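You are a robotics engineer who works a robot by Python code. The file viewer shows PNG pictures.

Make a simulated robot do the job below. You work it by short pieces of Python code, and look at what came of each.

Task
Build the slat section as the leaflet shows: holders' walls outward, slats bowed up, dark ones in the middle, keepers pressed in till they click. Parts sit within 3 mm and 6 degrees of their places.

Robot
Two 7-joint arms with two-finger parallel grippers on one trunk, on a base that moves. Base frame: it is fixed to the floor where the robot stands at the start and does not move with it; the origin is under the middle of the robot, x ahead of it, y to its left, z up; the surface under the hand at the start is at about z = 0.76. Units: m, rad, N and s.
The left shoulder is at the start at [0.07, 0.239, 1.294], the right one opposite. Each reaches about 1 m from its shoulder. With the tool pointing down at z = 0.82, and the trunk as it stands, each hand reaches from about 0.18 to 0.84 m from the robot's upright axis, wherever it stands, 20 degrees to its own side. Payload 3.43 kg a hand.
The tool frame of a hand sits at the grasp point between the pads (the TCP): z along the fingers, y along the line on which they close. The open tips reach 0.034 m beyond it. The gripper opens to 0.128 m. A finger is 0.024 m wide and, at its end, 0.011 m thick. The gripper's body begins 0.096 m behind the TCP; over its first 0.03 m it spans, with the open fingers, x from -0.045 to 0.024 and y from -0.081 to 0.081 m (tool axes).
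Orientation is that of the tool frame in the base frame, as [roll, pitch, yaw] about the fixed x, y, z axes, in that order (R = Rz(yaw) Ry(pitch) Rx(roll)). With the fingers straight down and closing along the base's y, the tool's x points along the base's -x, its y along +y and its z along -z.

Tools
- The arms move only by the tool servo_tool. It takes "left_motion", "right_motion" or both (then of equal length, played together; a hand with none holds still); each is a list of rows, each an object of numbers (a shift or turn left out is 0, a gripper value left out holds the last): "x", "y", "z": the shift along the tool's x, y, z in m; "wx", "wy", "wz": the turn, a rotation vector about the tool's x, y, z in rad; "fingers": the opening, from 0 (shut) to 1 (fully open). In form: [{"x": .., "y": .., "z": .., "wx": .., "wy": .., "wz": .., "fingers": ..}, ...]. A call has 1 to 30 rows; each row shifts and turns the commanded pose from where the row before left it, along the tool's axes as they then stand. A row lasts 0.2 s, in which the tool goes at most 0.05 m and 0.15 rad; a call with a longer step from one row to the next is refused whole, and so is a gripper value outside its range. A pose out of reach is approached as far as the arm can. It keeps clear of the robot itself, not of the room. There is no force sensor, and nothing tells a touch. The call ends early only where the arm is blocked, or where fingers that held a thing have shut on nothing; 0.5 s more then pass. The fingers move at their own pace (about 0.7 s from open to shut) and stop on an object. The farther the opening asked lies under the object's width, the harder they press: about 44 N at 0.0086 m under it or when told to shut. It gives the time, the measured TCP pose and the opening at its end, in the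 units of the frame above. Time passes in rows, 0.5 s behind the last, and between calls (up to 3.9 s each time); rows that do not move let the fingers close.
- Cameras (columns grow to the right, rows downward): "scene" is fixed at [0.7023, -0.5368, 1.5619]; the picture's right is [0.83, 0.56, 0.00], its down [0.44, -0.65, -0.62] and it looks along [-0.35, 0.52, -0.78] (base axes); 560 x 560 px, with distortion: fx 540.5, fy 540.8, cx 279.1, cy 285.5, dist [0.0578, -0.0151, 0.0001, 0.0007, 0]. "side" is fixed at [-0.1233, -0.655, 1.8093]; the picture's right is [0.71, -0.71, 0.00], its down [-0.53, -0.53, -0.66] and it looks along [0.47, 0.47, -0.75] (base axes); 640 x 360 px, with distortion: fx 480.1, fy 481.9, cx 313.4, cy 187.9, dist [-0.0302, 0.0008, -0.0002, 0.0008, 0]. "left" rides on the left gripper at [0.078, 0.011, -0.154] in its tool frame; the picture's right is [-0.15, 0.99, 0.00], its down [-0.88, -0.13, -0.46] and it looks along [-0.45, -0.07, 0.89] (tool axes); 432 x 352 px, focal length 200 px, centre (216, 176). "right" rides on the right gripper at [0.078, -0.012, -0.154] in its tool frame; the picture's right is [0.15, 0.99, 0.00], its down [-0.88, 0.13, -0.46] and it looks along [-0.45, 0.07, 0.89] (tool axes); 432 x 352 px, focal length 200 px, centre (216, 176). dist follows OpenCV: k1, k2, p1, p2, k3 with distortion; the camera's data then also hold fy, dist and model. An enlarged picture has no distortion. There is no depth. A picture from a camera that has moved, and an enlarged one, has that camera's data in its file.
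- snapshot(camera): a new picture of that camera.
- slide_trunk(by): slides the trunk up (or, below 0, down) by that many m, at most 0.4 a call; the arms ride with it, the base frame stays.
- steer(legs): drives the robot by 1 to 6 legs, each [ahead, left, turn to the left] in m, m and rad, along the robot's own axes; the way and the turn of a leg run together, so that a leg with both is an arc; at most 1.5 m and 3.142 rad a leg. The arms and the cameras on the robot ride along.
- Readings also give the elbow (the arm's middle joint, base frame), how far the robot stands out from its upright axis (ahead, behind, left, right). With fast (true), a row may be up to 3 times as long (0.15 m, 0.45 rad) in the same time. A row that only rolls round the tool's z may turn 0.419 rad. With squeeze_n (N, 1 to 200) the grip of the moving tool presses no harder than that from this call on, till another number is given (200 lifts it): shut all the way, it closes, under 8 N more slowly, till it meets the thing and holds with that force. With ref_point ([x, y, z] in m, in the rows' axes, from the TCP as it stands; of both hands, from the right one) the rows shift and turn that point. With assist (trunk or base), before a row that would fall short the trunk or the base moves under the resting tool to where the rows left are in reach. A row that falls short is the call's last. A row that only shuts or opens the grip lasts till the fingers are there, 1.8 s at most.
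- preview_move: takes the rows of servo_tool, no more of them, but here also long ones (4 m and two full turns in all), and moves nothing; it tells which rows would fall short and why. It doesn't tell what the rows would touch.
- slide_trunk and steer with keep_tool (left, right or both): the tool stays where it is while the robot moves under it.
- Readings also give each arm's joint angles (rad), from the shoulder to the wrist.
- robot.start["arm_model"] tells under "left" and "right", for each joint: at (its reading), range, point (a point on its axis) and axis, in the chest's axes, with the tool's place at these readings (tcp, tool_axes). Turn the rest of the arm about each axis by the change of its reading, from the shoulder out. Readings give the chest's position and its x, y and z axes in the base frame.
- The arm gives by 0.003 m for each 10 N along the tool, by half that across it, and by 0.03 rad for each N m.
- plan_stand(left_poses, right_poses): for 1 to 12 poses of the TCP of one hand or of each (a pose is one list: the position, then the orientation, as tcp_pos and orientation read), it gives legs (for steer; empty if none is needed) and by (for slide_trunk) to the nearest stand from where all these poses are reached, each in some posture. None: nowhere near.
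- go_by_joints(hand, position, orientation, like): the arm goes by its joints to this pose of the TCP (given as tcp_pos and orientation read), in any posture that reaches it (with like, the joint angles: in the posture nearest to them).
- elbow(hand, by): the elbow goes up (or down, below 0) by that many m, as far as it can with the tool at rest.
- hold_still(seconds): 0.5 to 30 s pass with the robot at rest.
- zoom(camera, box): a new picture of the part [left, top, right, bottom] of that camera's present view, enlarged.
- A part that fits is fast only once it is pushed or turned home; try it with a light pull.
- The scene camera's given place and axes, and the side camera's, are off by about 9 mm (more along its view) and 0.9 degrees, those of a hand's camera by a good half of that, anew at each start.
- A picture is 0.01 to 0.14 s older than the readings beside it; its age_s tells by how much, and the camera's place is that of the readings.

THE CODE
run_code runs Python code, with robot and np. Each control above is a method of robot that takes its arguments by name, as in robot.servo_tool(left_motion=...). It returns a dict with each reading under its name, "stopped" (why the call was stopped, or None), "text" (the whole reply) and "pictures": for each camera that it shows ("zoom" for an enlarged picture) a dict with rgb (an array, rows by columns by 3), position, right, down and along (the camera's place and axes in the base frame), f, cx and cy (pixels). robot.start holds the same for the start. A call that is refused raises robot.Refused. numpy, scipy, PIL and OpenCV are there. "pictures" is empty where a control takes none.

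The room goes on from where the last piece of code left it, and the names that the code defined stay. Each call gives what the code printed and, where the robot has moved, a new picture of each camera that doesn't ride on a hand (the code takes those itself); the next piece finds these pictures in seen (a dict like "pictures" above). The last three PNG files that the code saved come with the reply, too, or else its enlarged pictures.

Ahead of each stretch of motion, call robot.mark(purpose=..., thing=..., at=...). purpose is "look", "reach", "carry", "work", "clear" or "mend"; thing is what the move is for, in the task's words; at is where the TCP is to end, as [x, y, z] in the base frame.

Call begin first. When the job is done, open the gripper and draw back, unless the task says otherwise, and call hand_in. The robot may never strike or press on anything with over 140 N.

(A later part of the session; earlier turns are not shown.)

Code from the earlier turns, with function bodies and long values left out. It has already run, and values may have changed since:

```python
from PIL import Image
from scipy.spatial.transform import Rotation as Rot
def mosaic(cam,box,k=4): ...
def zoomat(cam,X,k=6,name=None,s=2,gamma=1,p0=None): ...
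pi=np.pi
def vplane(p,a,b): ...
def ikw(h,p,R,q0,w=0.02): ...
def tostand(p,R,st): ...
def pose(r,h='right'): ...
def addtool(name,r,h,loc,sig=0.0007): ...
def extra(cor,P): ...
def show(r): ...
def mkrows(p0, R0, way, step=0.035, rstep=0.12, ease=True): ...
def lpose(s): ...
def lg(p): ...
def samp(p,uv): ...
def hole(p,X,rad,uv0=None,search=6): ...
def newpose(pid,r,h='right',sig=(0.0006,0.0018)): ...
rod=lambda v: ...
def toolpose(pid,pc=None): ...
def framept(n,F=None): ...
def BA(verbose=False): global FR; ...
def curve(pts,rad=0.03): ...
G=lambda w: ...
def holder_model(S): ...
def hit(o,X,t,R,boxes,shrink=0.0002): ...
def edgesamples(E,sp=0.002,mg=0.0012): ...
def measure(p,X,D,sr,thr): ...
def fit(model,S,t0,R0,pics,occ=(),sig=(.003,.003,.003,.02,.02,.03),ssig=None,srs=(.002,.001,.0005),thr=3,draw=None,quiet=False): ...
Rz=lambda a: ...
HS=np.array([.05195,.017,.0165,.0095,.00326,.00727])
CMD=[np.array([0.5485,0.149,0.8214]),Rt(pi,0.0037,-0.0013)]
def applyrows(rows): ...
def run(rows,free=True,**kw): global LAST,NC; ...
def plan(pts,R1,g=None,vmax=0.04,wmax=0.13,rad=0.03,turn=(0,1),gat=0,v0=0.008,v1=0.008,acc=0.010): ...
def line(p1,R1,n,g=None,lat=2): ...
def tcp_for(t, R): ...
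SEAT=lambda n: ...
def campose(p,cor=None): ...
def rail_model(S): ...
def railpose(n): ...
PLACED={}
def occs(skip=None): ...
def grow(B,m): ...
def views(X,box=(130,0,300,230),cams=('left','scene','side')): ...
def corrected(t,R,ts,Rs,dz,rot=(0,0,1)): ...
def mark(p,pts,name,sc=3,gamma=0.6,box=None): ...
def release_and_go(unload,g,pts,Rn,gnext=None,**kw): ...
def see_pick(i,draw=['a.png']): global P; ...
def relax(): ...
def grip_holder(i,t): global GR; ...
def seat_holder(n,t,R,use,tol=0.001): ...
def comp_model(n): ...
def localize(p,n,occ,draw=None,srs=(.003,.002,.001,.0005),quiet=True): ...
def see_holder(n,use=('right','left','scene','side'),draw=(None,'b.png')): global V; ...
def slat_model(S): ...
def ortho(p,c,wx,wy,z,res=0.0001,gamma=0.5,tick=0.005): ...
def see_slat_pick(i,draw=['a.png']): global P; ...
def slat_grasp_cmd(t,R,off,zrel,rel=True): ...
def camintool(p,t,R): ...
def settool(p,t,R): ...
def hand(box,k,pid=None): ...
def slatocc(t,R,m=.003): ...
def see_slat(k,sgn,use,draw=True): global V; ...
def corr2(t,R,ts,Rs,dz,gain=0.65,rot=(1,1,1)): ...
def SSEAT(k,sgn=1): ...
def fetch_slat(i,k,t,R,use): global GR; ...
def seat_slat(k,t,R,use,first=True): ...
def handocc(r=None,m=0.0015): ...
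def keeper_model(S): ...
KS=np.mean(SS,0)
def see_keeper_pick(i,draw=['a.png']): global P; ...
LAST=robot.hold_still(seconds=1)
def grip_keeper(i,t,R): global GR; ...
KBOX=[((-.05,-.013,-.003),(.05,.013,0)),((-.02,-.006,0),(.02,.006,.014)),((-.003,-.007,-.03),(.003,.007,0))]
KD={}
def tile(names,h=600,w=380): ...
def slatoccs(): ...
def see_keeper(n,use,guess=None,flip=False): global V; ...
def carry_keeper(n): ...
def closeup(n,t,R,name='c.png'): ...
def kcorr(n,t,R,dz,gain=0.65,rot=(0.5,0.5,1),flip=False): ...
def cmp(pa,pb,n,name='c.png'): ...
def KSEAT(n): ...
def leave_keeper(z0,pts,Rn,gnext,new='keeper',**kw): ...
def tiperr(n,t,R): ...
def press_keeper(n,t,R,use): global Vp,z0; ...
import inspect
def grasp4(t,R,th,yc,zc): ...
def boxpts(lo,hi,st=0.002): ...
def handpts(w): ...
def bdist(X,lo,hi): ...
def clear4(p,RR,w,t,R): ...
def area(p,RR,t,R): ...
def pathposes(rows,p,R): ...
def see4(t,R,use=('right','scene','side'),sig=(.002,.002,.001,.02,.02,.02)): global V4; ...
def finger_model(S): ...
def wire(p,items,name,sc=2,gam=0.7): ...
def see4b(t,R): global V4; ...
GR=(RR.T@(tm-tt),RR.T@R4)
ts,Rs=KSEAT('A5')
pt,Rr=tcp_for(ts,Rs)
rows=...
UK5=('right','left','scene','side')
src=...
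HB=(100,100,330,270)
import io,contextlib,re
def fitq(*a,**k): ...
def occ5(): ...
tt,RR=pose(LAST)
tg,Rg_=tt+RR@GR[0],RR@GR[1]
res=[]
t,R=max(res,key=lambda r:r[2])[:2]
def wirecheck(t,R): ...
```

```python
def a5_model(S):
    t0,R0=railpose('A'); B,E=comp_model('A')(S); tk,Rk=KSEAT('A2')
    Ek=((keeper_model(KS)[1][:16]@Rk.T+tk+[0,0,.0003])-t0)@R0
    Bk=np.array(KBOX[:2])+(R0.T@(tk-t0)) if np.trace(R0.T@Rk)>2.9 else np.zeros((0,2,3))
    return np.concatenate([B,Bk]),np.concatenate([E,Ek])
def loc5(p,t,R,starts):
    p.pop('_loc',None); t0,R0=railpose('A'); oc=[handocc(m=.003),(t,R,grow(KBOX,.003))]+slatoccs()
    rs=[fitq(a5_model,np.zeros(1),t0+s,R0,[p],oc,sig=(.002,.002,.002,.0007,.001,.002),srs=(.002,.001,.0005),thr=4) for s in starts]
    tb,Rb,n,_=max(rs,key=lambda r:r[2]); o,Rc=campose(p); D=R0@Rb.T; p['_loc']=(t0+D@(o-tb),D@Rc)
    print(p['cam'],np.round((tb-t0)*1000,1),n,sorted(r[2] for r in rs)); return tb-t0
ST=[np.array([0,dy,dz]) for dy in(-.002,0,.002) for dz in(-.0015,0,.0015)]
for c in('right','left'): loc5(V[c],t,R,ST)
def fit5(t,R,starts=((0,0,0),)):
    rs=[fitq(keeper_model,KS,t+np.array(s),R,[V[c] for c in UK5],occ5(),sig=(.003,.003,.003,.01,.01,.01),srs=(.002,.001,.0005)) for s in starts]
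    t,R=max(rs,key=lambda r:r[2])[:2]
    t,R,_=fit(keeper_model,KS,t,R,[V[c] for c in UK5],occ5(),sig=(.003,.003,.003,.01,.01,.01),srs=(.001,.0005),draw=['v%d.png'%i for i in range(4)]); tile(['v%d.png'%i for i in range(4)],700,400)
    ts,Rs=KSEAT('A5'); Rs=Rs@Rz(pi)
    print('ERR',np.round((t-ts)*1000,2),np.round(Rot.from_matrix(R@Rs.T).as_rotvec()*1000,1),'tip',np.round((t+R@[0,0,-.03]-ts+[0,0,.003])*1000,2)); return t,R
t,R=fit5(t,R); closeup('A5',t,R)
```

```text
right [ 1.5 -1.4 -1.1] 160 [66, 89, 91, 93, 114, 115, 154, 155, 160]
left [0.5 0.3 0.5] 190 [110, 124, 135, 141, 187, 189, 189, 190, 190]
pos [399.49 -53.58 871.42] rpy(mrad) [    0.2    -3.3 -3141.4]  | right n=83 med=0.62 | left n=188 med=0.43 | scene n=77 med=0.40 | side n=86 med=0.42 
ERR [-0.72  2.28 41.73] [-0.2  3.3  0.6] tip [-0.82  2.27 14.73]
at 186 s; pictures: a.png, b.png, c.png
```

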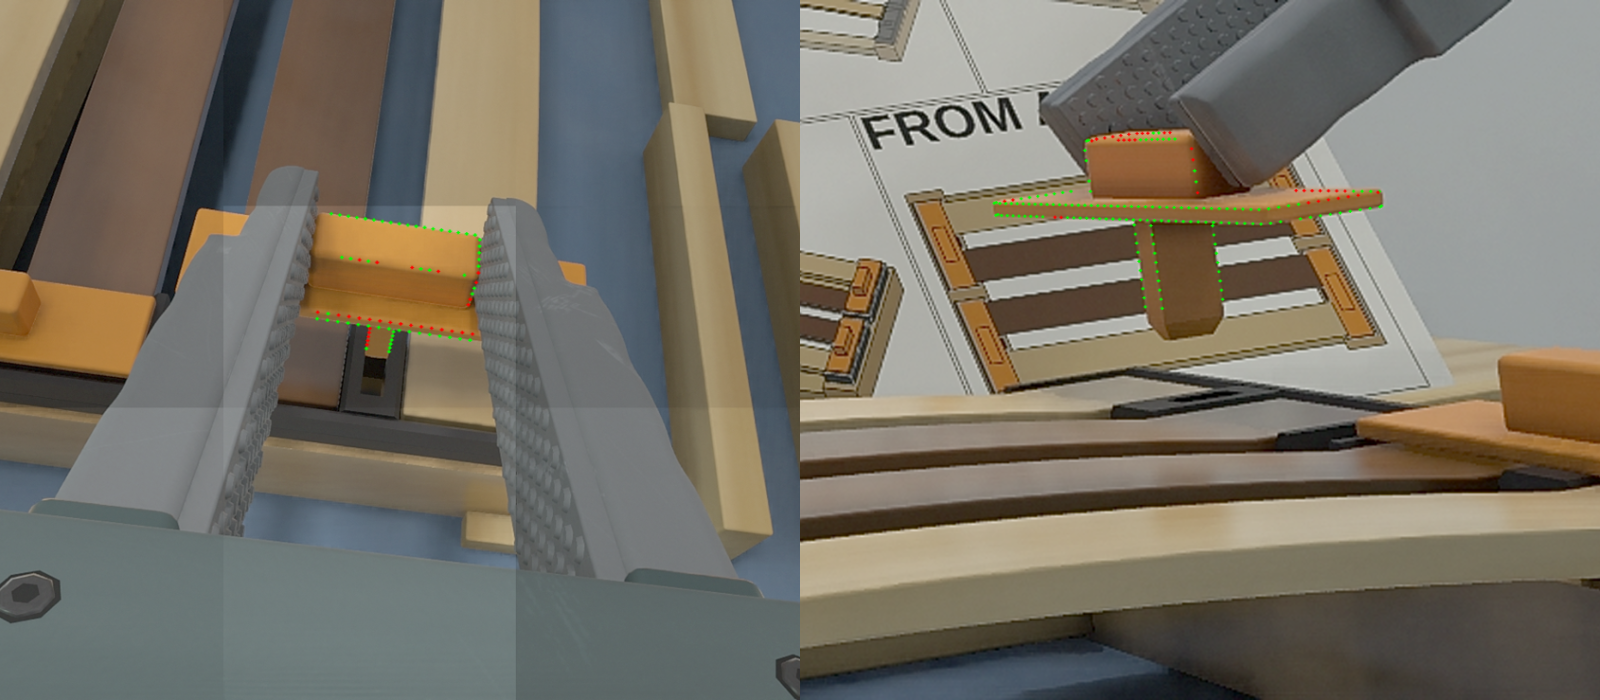

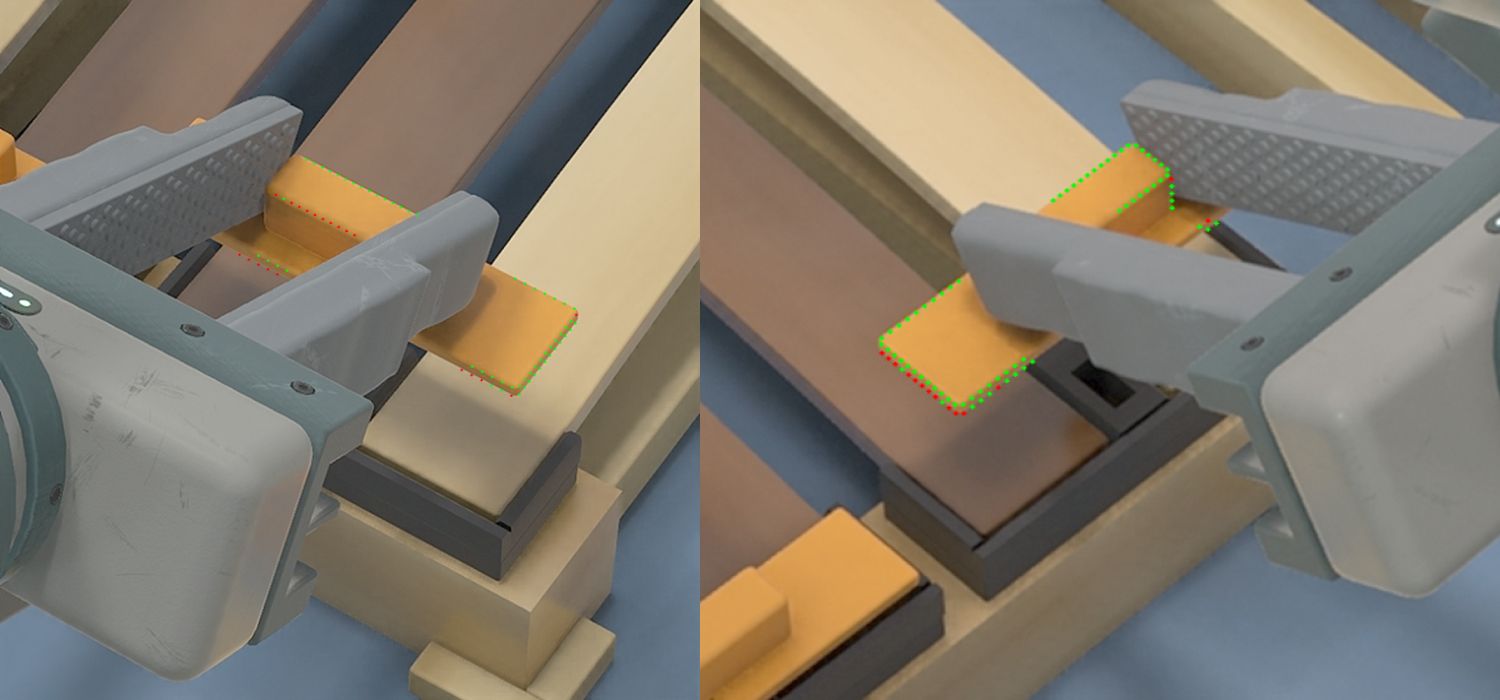

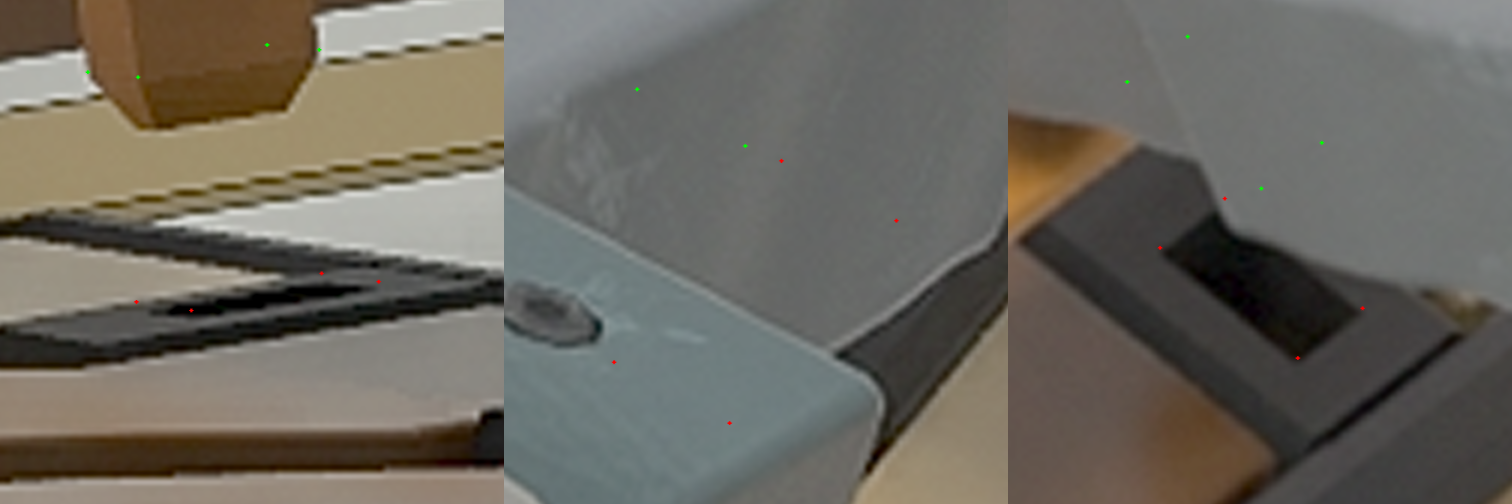

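```python
tt,RR=pose(LAST); GR=(RR.T@(t-tt),RR.T@R)
def see5():
    global V
    tt,RR=pose(LAST); t,R=tt+RR@GR[0],RR@GR[1]; ts=KSEAT('A5')[0]; V={}
    oth=slatoccs()+[(*KSEAT(k),grow(KBOX[:2],.001)) for k in KD if k!='A5']
    for c in UK5:
        V[c]=hand(HB,5) if c=='right' else zoomat(c,ts+[0,0,0.008],6)
        if c in('right','left'): loc5(V[c],t,R,ST)
        else: print(c,np.round(localize(V[c],'A',[handocc(m=.002),(t,R,grow(KBOX,.0025))]+oth)*1000,1))
    return fit5(t,R,[(0,dy,dz) for dy in(-.0015,0,.0015) for dz in(-.001,.001)])
p1,R1_=kcorr('A5',t,R,0.0300,gain=0.85,flip=True)
rows=line(p1,R1_,3,lat=2)
pv=robot.preview_move(right_motion=rows+mkrows(p1,R1_,[(p1-[0,0,.045],R1_,None,.006)]))['text']; print(pv)
if pv.startswith('every'):
    run(rows,free=False); t,R=see5(); closeup('A5',t,R)
```

```text
every row is in reach
stopped None | t 187.0 | R [0.4034, -0.0813, 0.8891] [-3.131, -1.048, 1.568] 0.0386 
 q [-0.428, 1.286, -0.621, 1.834, 0.216, 0.368, -2.712] el [0.3374, -0.4805, 1.2736] chest [-0.1009, -0.0083, 1.4124]
 meas-cmd [1.4 0.  0.5] [ 2.3 -0.2 -0.4]
right [ 2.1 -0.8  1.3] 140 [84, 85, 87, 112, 132, 139, 140, 140, 140]
left [0.6 0.3 0.4] 167 [94, 116, 119, 128, 164, 165, 165, 167, 167]
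scene [ 0.7 -0.6 -0. ]
side [ 1.1 -0.5 -0. ]
pos [400.83 -56.5  859.33] rpy(mrad) [  -16.4   -11.5 -3138.8]  | right n=66 med=0.69 | left n=160 med=0.30 | scene n=69 med=0.56 | side n=82 med=0.49 
ERR [ 0.63 -0.64 29.63] [16.4 11.5  3.2] tip [ 0.28 -0.15  2.64]
at 187 s; pictures: scene, side, a.png, b.png, c.png
```

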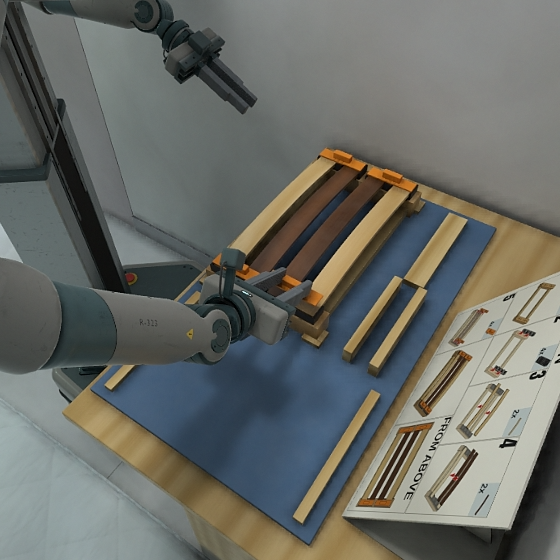

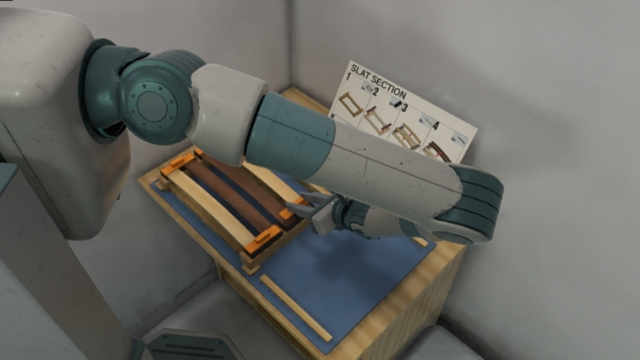

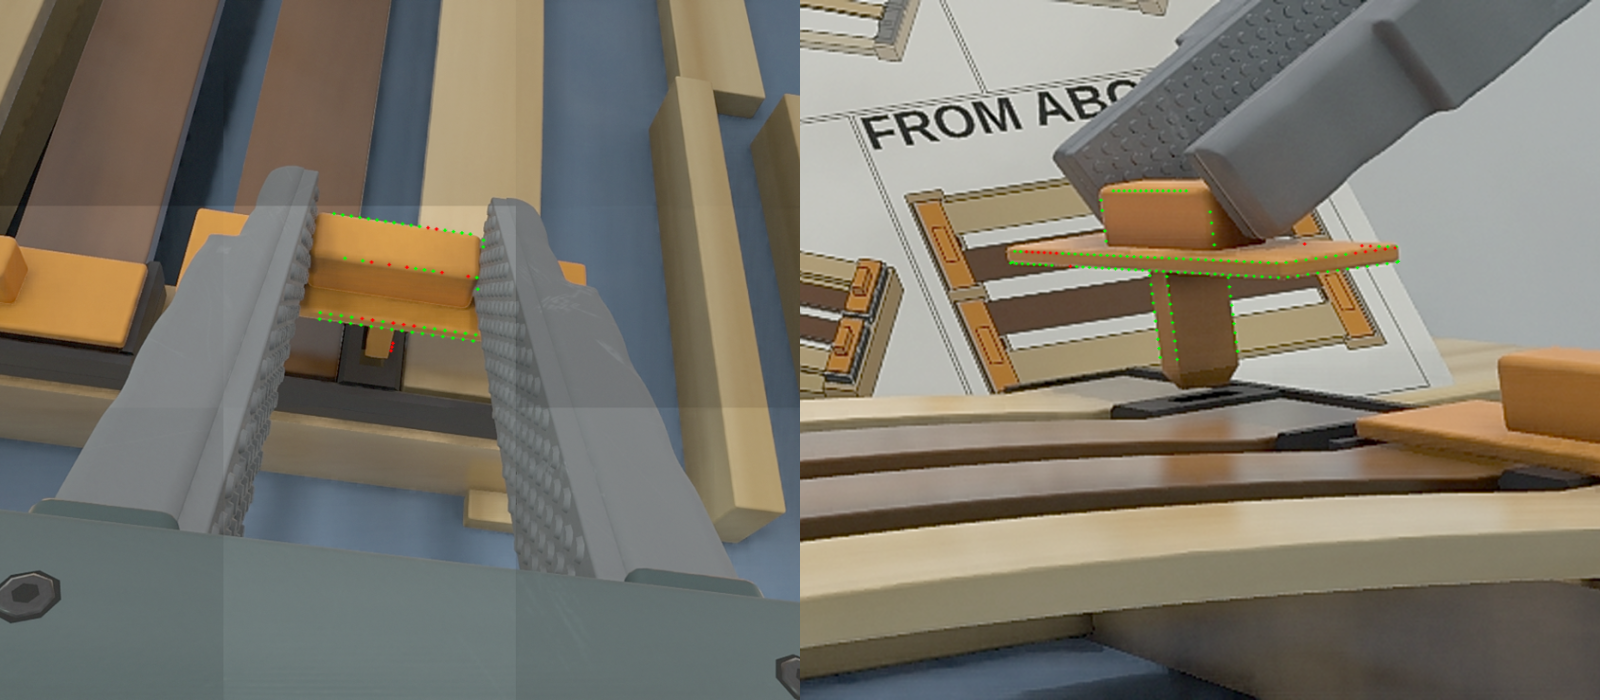

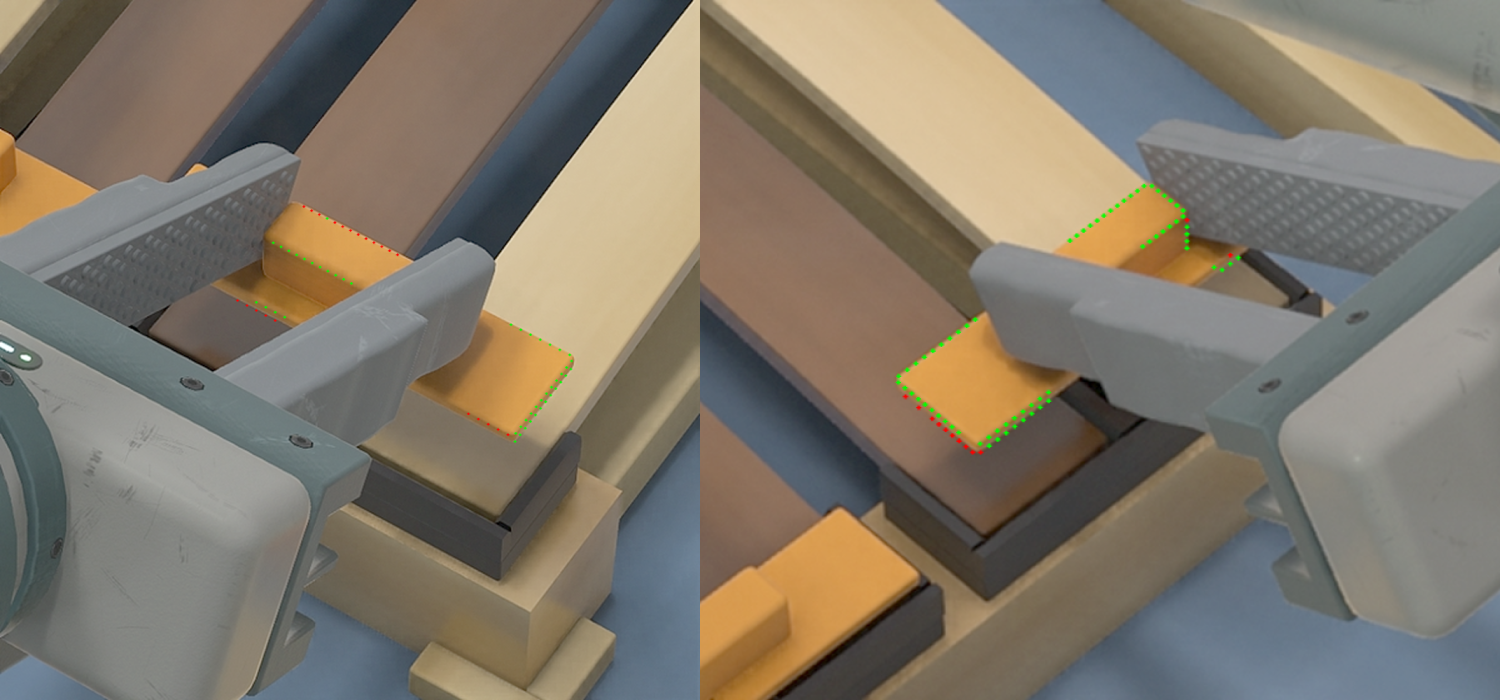

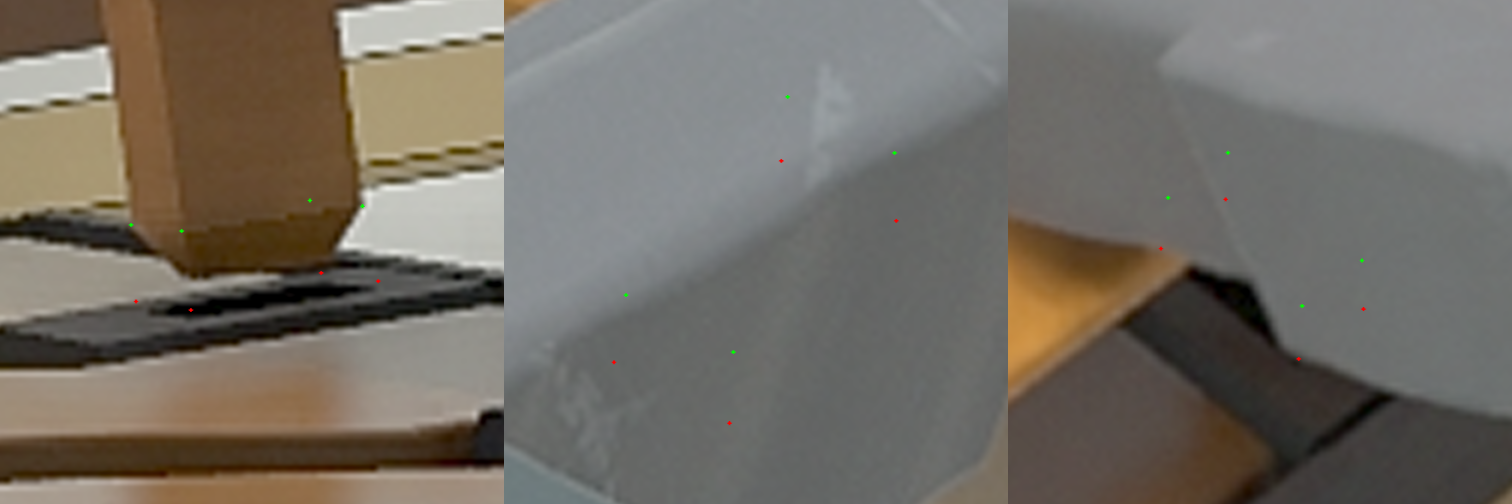

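```python
c=CMD[0].copy(); p1=c+[-0.0002,0.0002,-0.0296]; z0=p1[2]; R1_=CMD[1]
robot.mark(purpose='work',thing='keeper',at=p1.tolist())
run(mkrows(*CMD,[([p1[0],p1[1],c[2]-0.002],R1_,None),([p1[0],p1[1],c[2]-0.0055],R1_,None),([p1[0],p1[1],c[2]-0.010],R1_,None)]),free=False)
if LAST['right_tcp_pos'][2]-CMD[0][2]<0.0025 and not LAST['stopped']:
    run(mkrows(*CMD,[(p1,R1_,None,0.005),(p1+[0,0.0008,-0.007],R1_,None,0.0025)])+[{}],free=False)
t,R=see5(); Vp=V
```

```text
stopped None | t 188.2 | R [0.4024, -0.0827, 0.8803] [-3.131, -1.049, 1.568] 0.0386 
 q [-0.429, 1.255, -0.607, 1.808, 0.145, 0.374, -2.658] el [0.3302, -0.4807, 1.2662] chest [-0.101, -0.0082, 1.4124]
 meas-cmd [ 0.6 -1.6  1.7] [ 3.3 -0.2 -0.4]
stopped None | t 189.9 | R [0.4009, -0.0813, 0.8593] [-3.141, -1.057, 1.578] 0.0386 
 q [-0.377, 1.206, -0.653, 1.74, 0.096, 0.401, -2.637] el [0.3225, -0.4772, 1.2437] chest [-0.1028, -0.0078, 1.4135]
 meas-cmd [-0.9 -1.   7.3] [11.3 -5.1  0.9]
right [ 0.1 -1.8  1.5] 165 [77, 92, 108, 110, 135, 164, 165, 165, 165]
left [ 0.6  0.1 -1.3] 110 [60, 73, 75, 75, 109, 109, 110, 110, 110]
scene [ 0.6 -0.5 -0. ]
side [ 0.6 -0.4  0. ]
pos [399.91 -55.46 829.48] rpy(mrad) [   -7.8    -6.  -3136.4]  | right n=71 med=0.59 | left n=152 med=0.58 | scene n=71 med=0.40 | side n=89 med=0.60 
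ERR [-0.3   0.4  -0.21] [7.7 6.1 5.6] tip [ -0.48   0.63 -27.21]
at 190 s; pictures: scene, side, a.png, b.png
```

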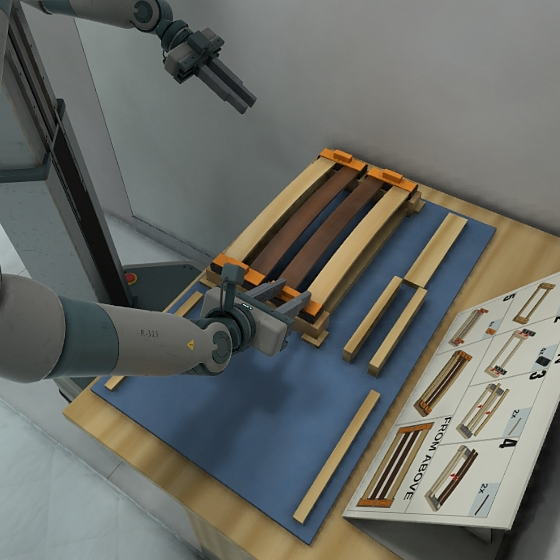

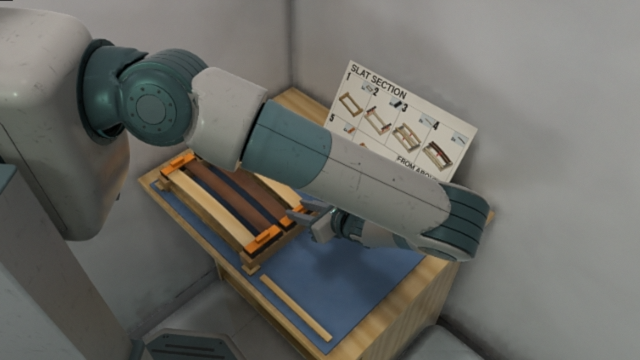

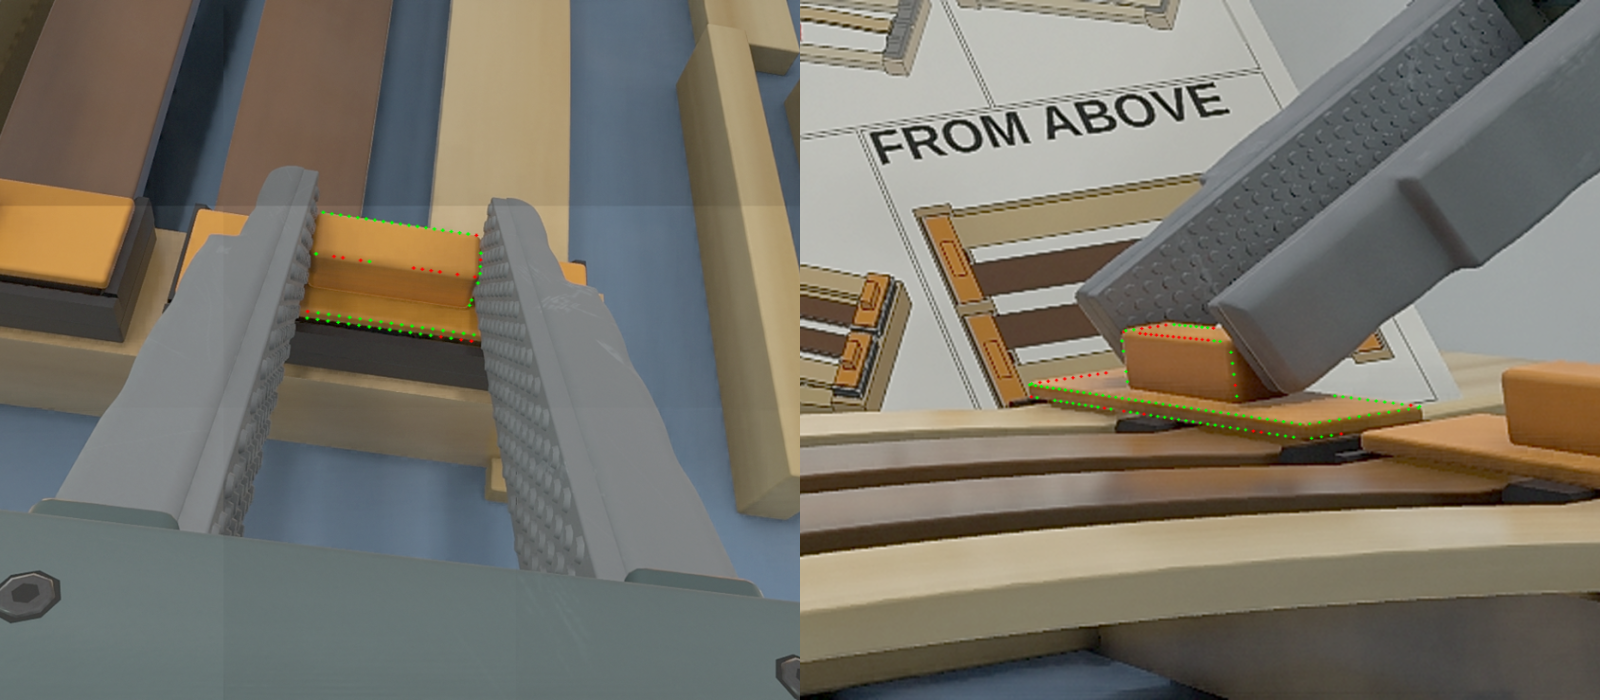

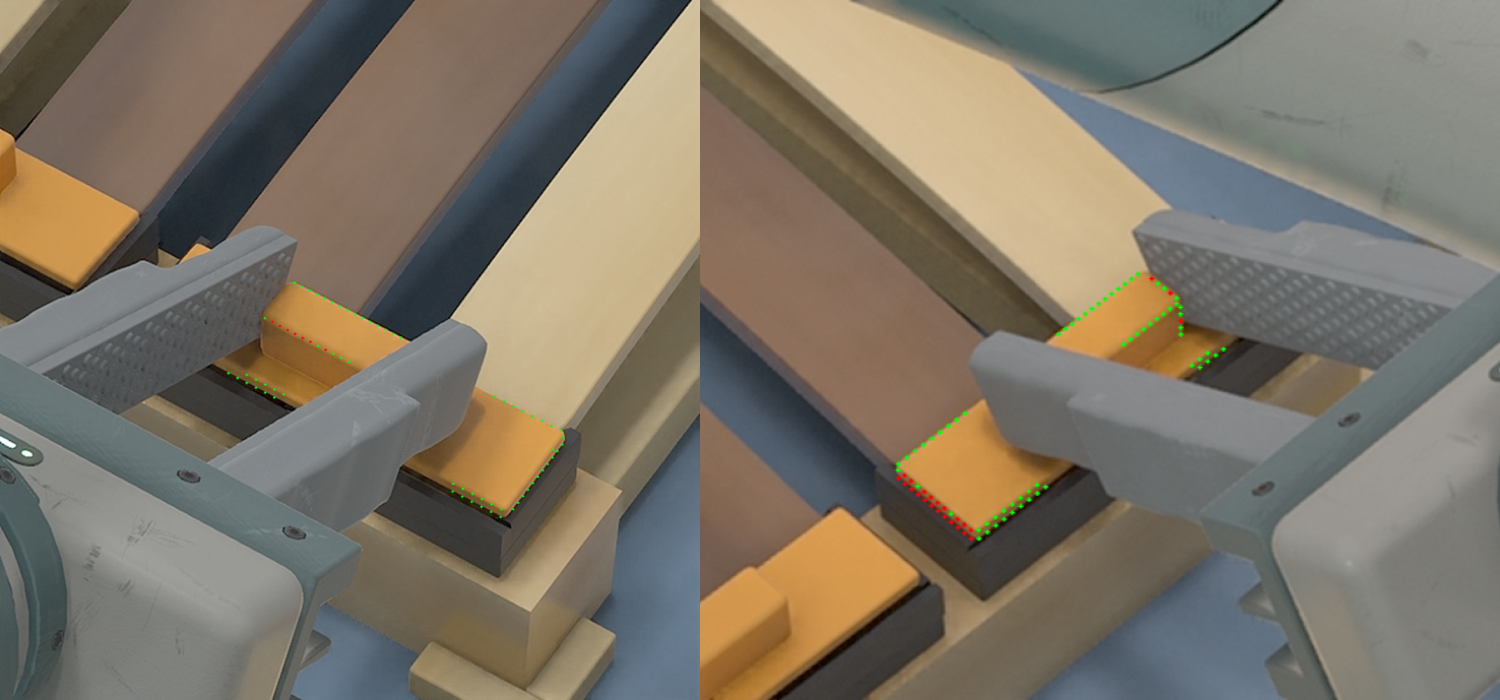

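```python
c=CMD[0].copy(); c[1]-=0.0008
robot.mark(purpose='work',thing='keeper',at=[float(c[0]),float(c[1]),float(z0+0.0045)])
run(mkrows(*CMD,[([c[0],c[1],z0],CMD[1],None,0.004),([c[0],c[1],z0+0.0045],CMD[1],None,0.0016)]),free=False)
t,R=see5(); cmp(Vp['side'],V['side'],'A5'); cmp(Vp['scene'],V['scene'],'A5','d.png')
```

```text
stopped None | t 191.2 | R [0.4018, -0.0803, 0.862] [-3.14, -1.045, 1.573] 0.0386 
 q [-0.396, 1.216, -0.637, 1.763, 0.103, 0.38, -2.641] el [0.3263, -0.4757, 1.2486] chest [-0.1005, -0.0074, 1.4132]
 meas-cmd [ 0.   0.8 -1.5] [-0.7 -4.7 -3.2]
right [ 1.1 -1.   3.9] 160 [90, 108, 115, 128, 159, 159, 160, 160, 160]
left [ 0.4 -1.5  3.2] 99 [44, 51, 60, 61, 61, 63, 65, 69, 99]
scene [-0.7  1.   0. ]
side [1.2 1.3 0. ]
pos [400.82 -57.01 832.21] rpy(mrad) [ -15.8    1.5 3140.1]  | right n=73 med=1.00 | left n=111 med=0.61 | scene n=77 med=0.38 | side n=64 med=0.22 
ERR [ 0.61 -1.16  2.52] [15.8 -1.5 -1.1] tip [  0.66  -0.68 -24.47]
at 191 s; pictures: scene, side, b.png, c.png, d.png
```

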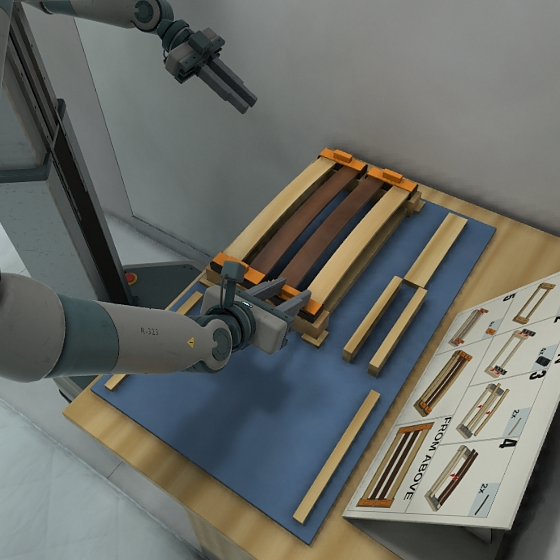

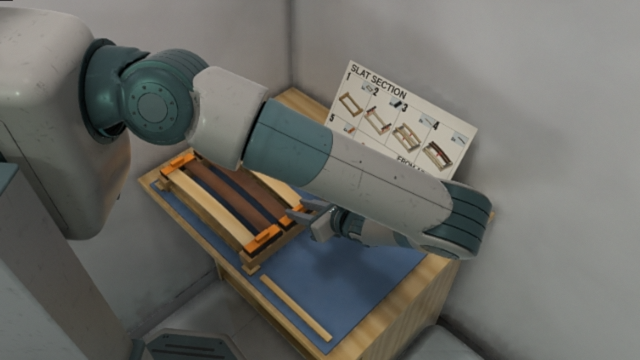

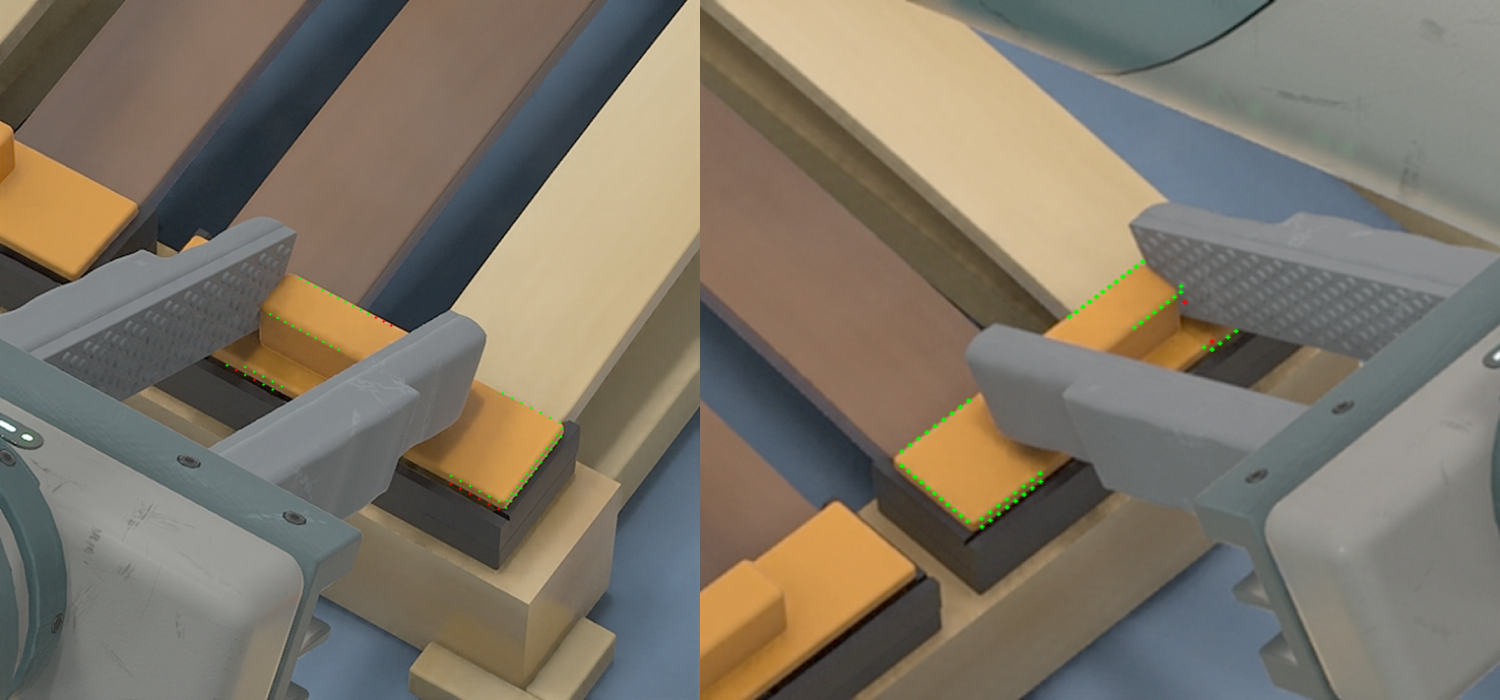

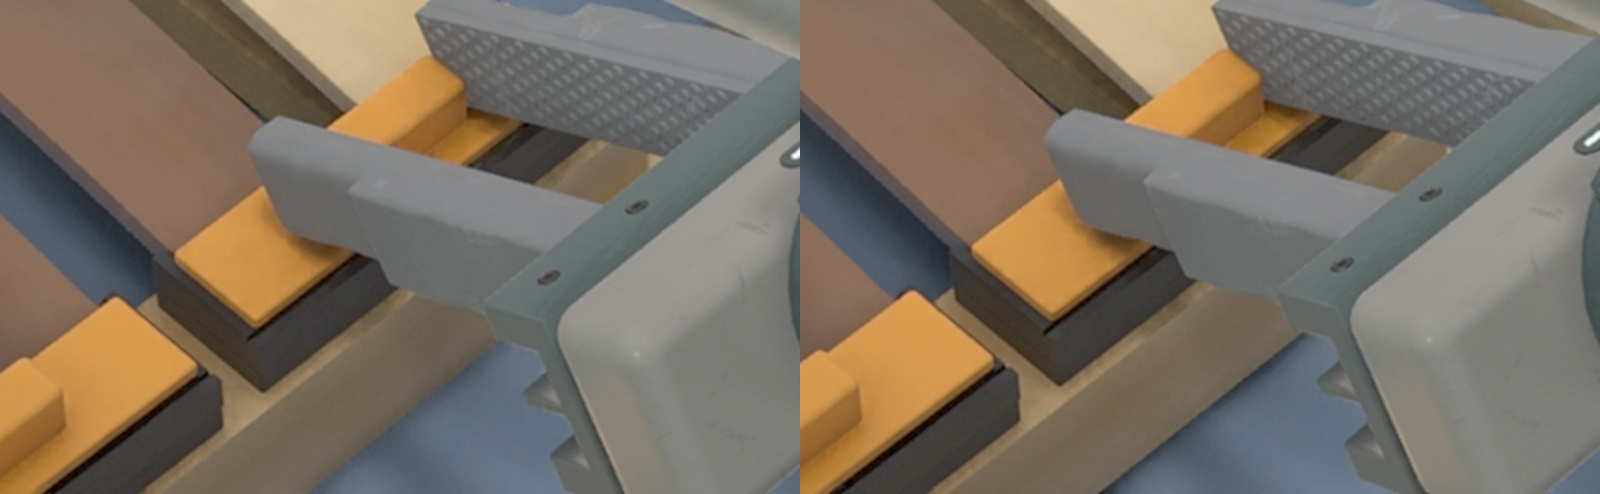

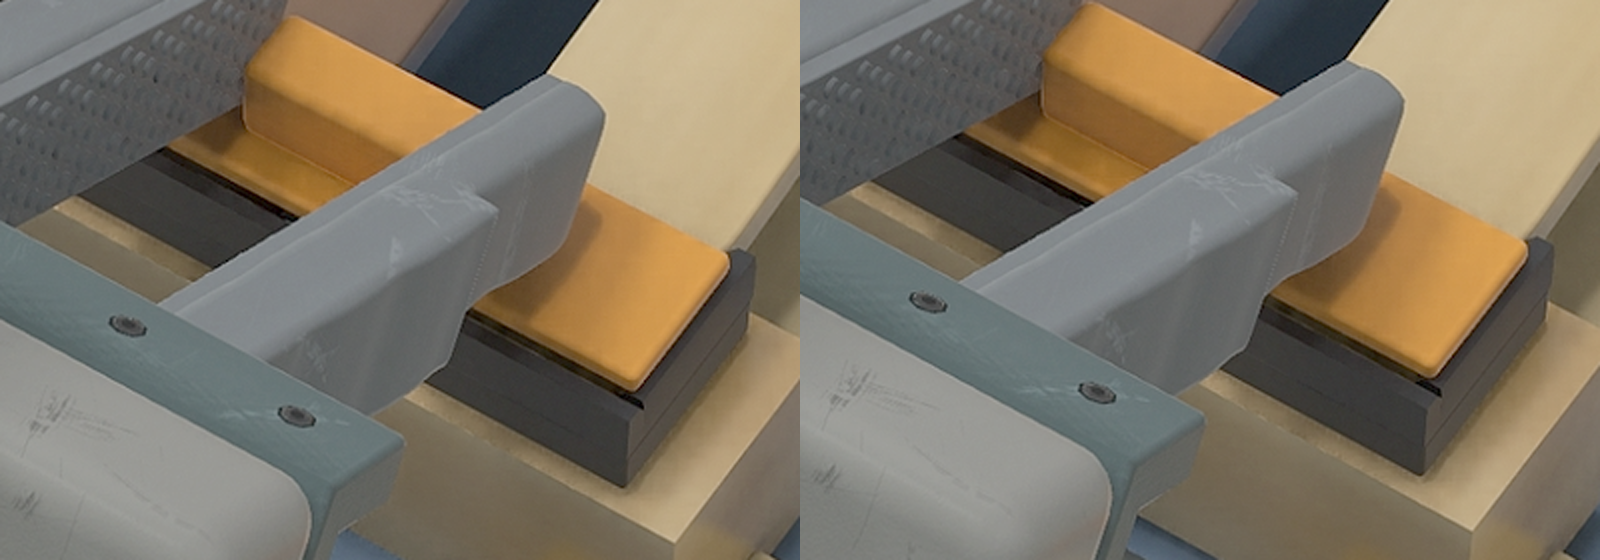

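```python
KD['A5']=1
c=CMD[0].copy(); end=np.array([c[0],c[1]-0.085,z0+0.095])
sv=[CMD[0].copy(),CMD[1].copy()]
r1=mkrows(*CMD,[([c[0],c[1],z0-0.0002],CMD[1],None,0.0025)])+[{'fingers':G(0.06)}]
CMD[0]=np.array([c[0],c[1],z0-0.0002]); r2=plan([end],CMD[1],None,v0=0.005,v1=0.006,acc=0.008); CMD[:]=sv
pv=robot.preview_move(right_motion=r1+r2)['text']; print(pv)
if pv.startswith('every'):
    robot.mark(purpose='clear',thing='keeper',at=end.tolist())
    run(r1+r2)
```

```text
every row is in reach
stopped None | t 197.0 | R [0.3997, -0.1666, 0.9534] [-3.138, -1.047, 1.574] 0.0598 
 q [-0.766, 0.571, 0.599, 1.899, -1.281, 1.155, -1.489] el [0.0884, -0.479, 1.142] chest [-0.1015, -0.0068, 1.4136]
 meas-cmd [-2.1 -0.5 -0.6] [ 1.3 -3.7 -0.5]
at 197 s; pictures: scene, side
```

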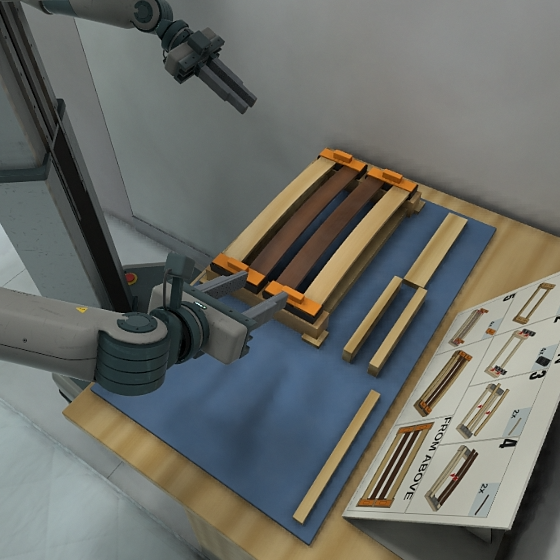

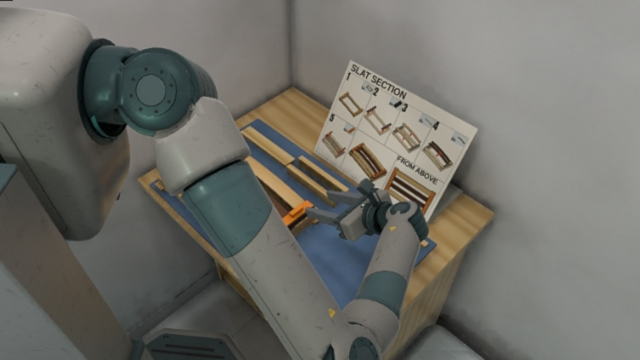

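```python
for n in('A2','A5','B2','B5'):
    ts,Rs=KSEAT(n); p=zoomat('scene',ts,6); oth=slatoccs()+[(*KSEAT(k),grow(KBOX[:2],.001)) for k in KD if k!=n]
    off=localize(p,n[0],[handocc(m=.004),(ts,Rs,grow(KBOX,.002))]+oth)
    t,R,_=fit(keeper_model,KS,ts,Rs,[p],[handocc(m=.004)]+oth+[(*SEAT(k),holder_model(HS)[0]) for k in PLACED]+[(*railpose(n[0]),rail_model(0)[0])],sig=(.0004,.0004,.003,.01,.01,.01),srs=(.002,.001,.0005),quiet=True)
    print(n,'frame',np.round(off*1000,1),'keeper',np.round((t-ts)*1000,1),np.round(np.degrees(Rot.from_matrix(R@Rs.T).as_rotvec()),1))
def sv_(p,name,rot=False,g=0.75):
    im=(255*(p['rgb']/255.)**g).astype(np.uint8); Image.fromarray(im[::-1,::-1] if rot else im).save(name)
sv_(mosaic('scene',[190,130,440,360],5),'a.png')
sv_(mosaic('right',[80,20,330,260],4),'b.png')
pl=robot.snapshot(camera='left')['pictures']['left']; sv_(mosaic('left',[0,0,432,352],3),'c.png',True)
```

```text
A2 frame [ 0.3 -0.5  0. ] keeper [-0.1  0.1  0.6] [ 0.3 -0.1 -0.3]
A5 frame [ 0.1 -0.6 -0. ] keeper [-0.1  0.1  0.5] [ 0.3 -0.1  0. ]
B2 frame [1.1 0.3 0. ] keeper [-0.4 -0.1  0.2] [ 0.4 -0.1  0.1]
B5 frame [ 1.1 -0.4 -0. ] keeper [-0.1  0.1  0.3] [ 0.3  0.  -0.2]
at 197 s; pictures: a.png, b.png, c.png
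```

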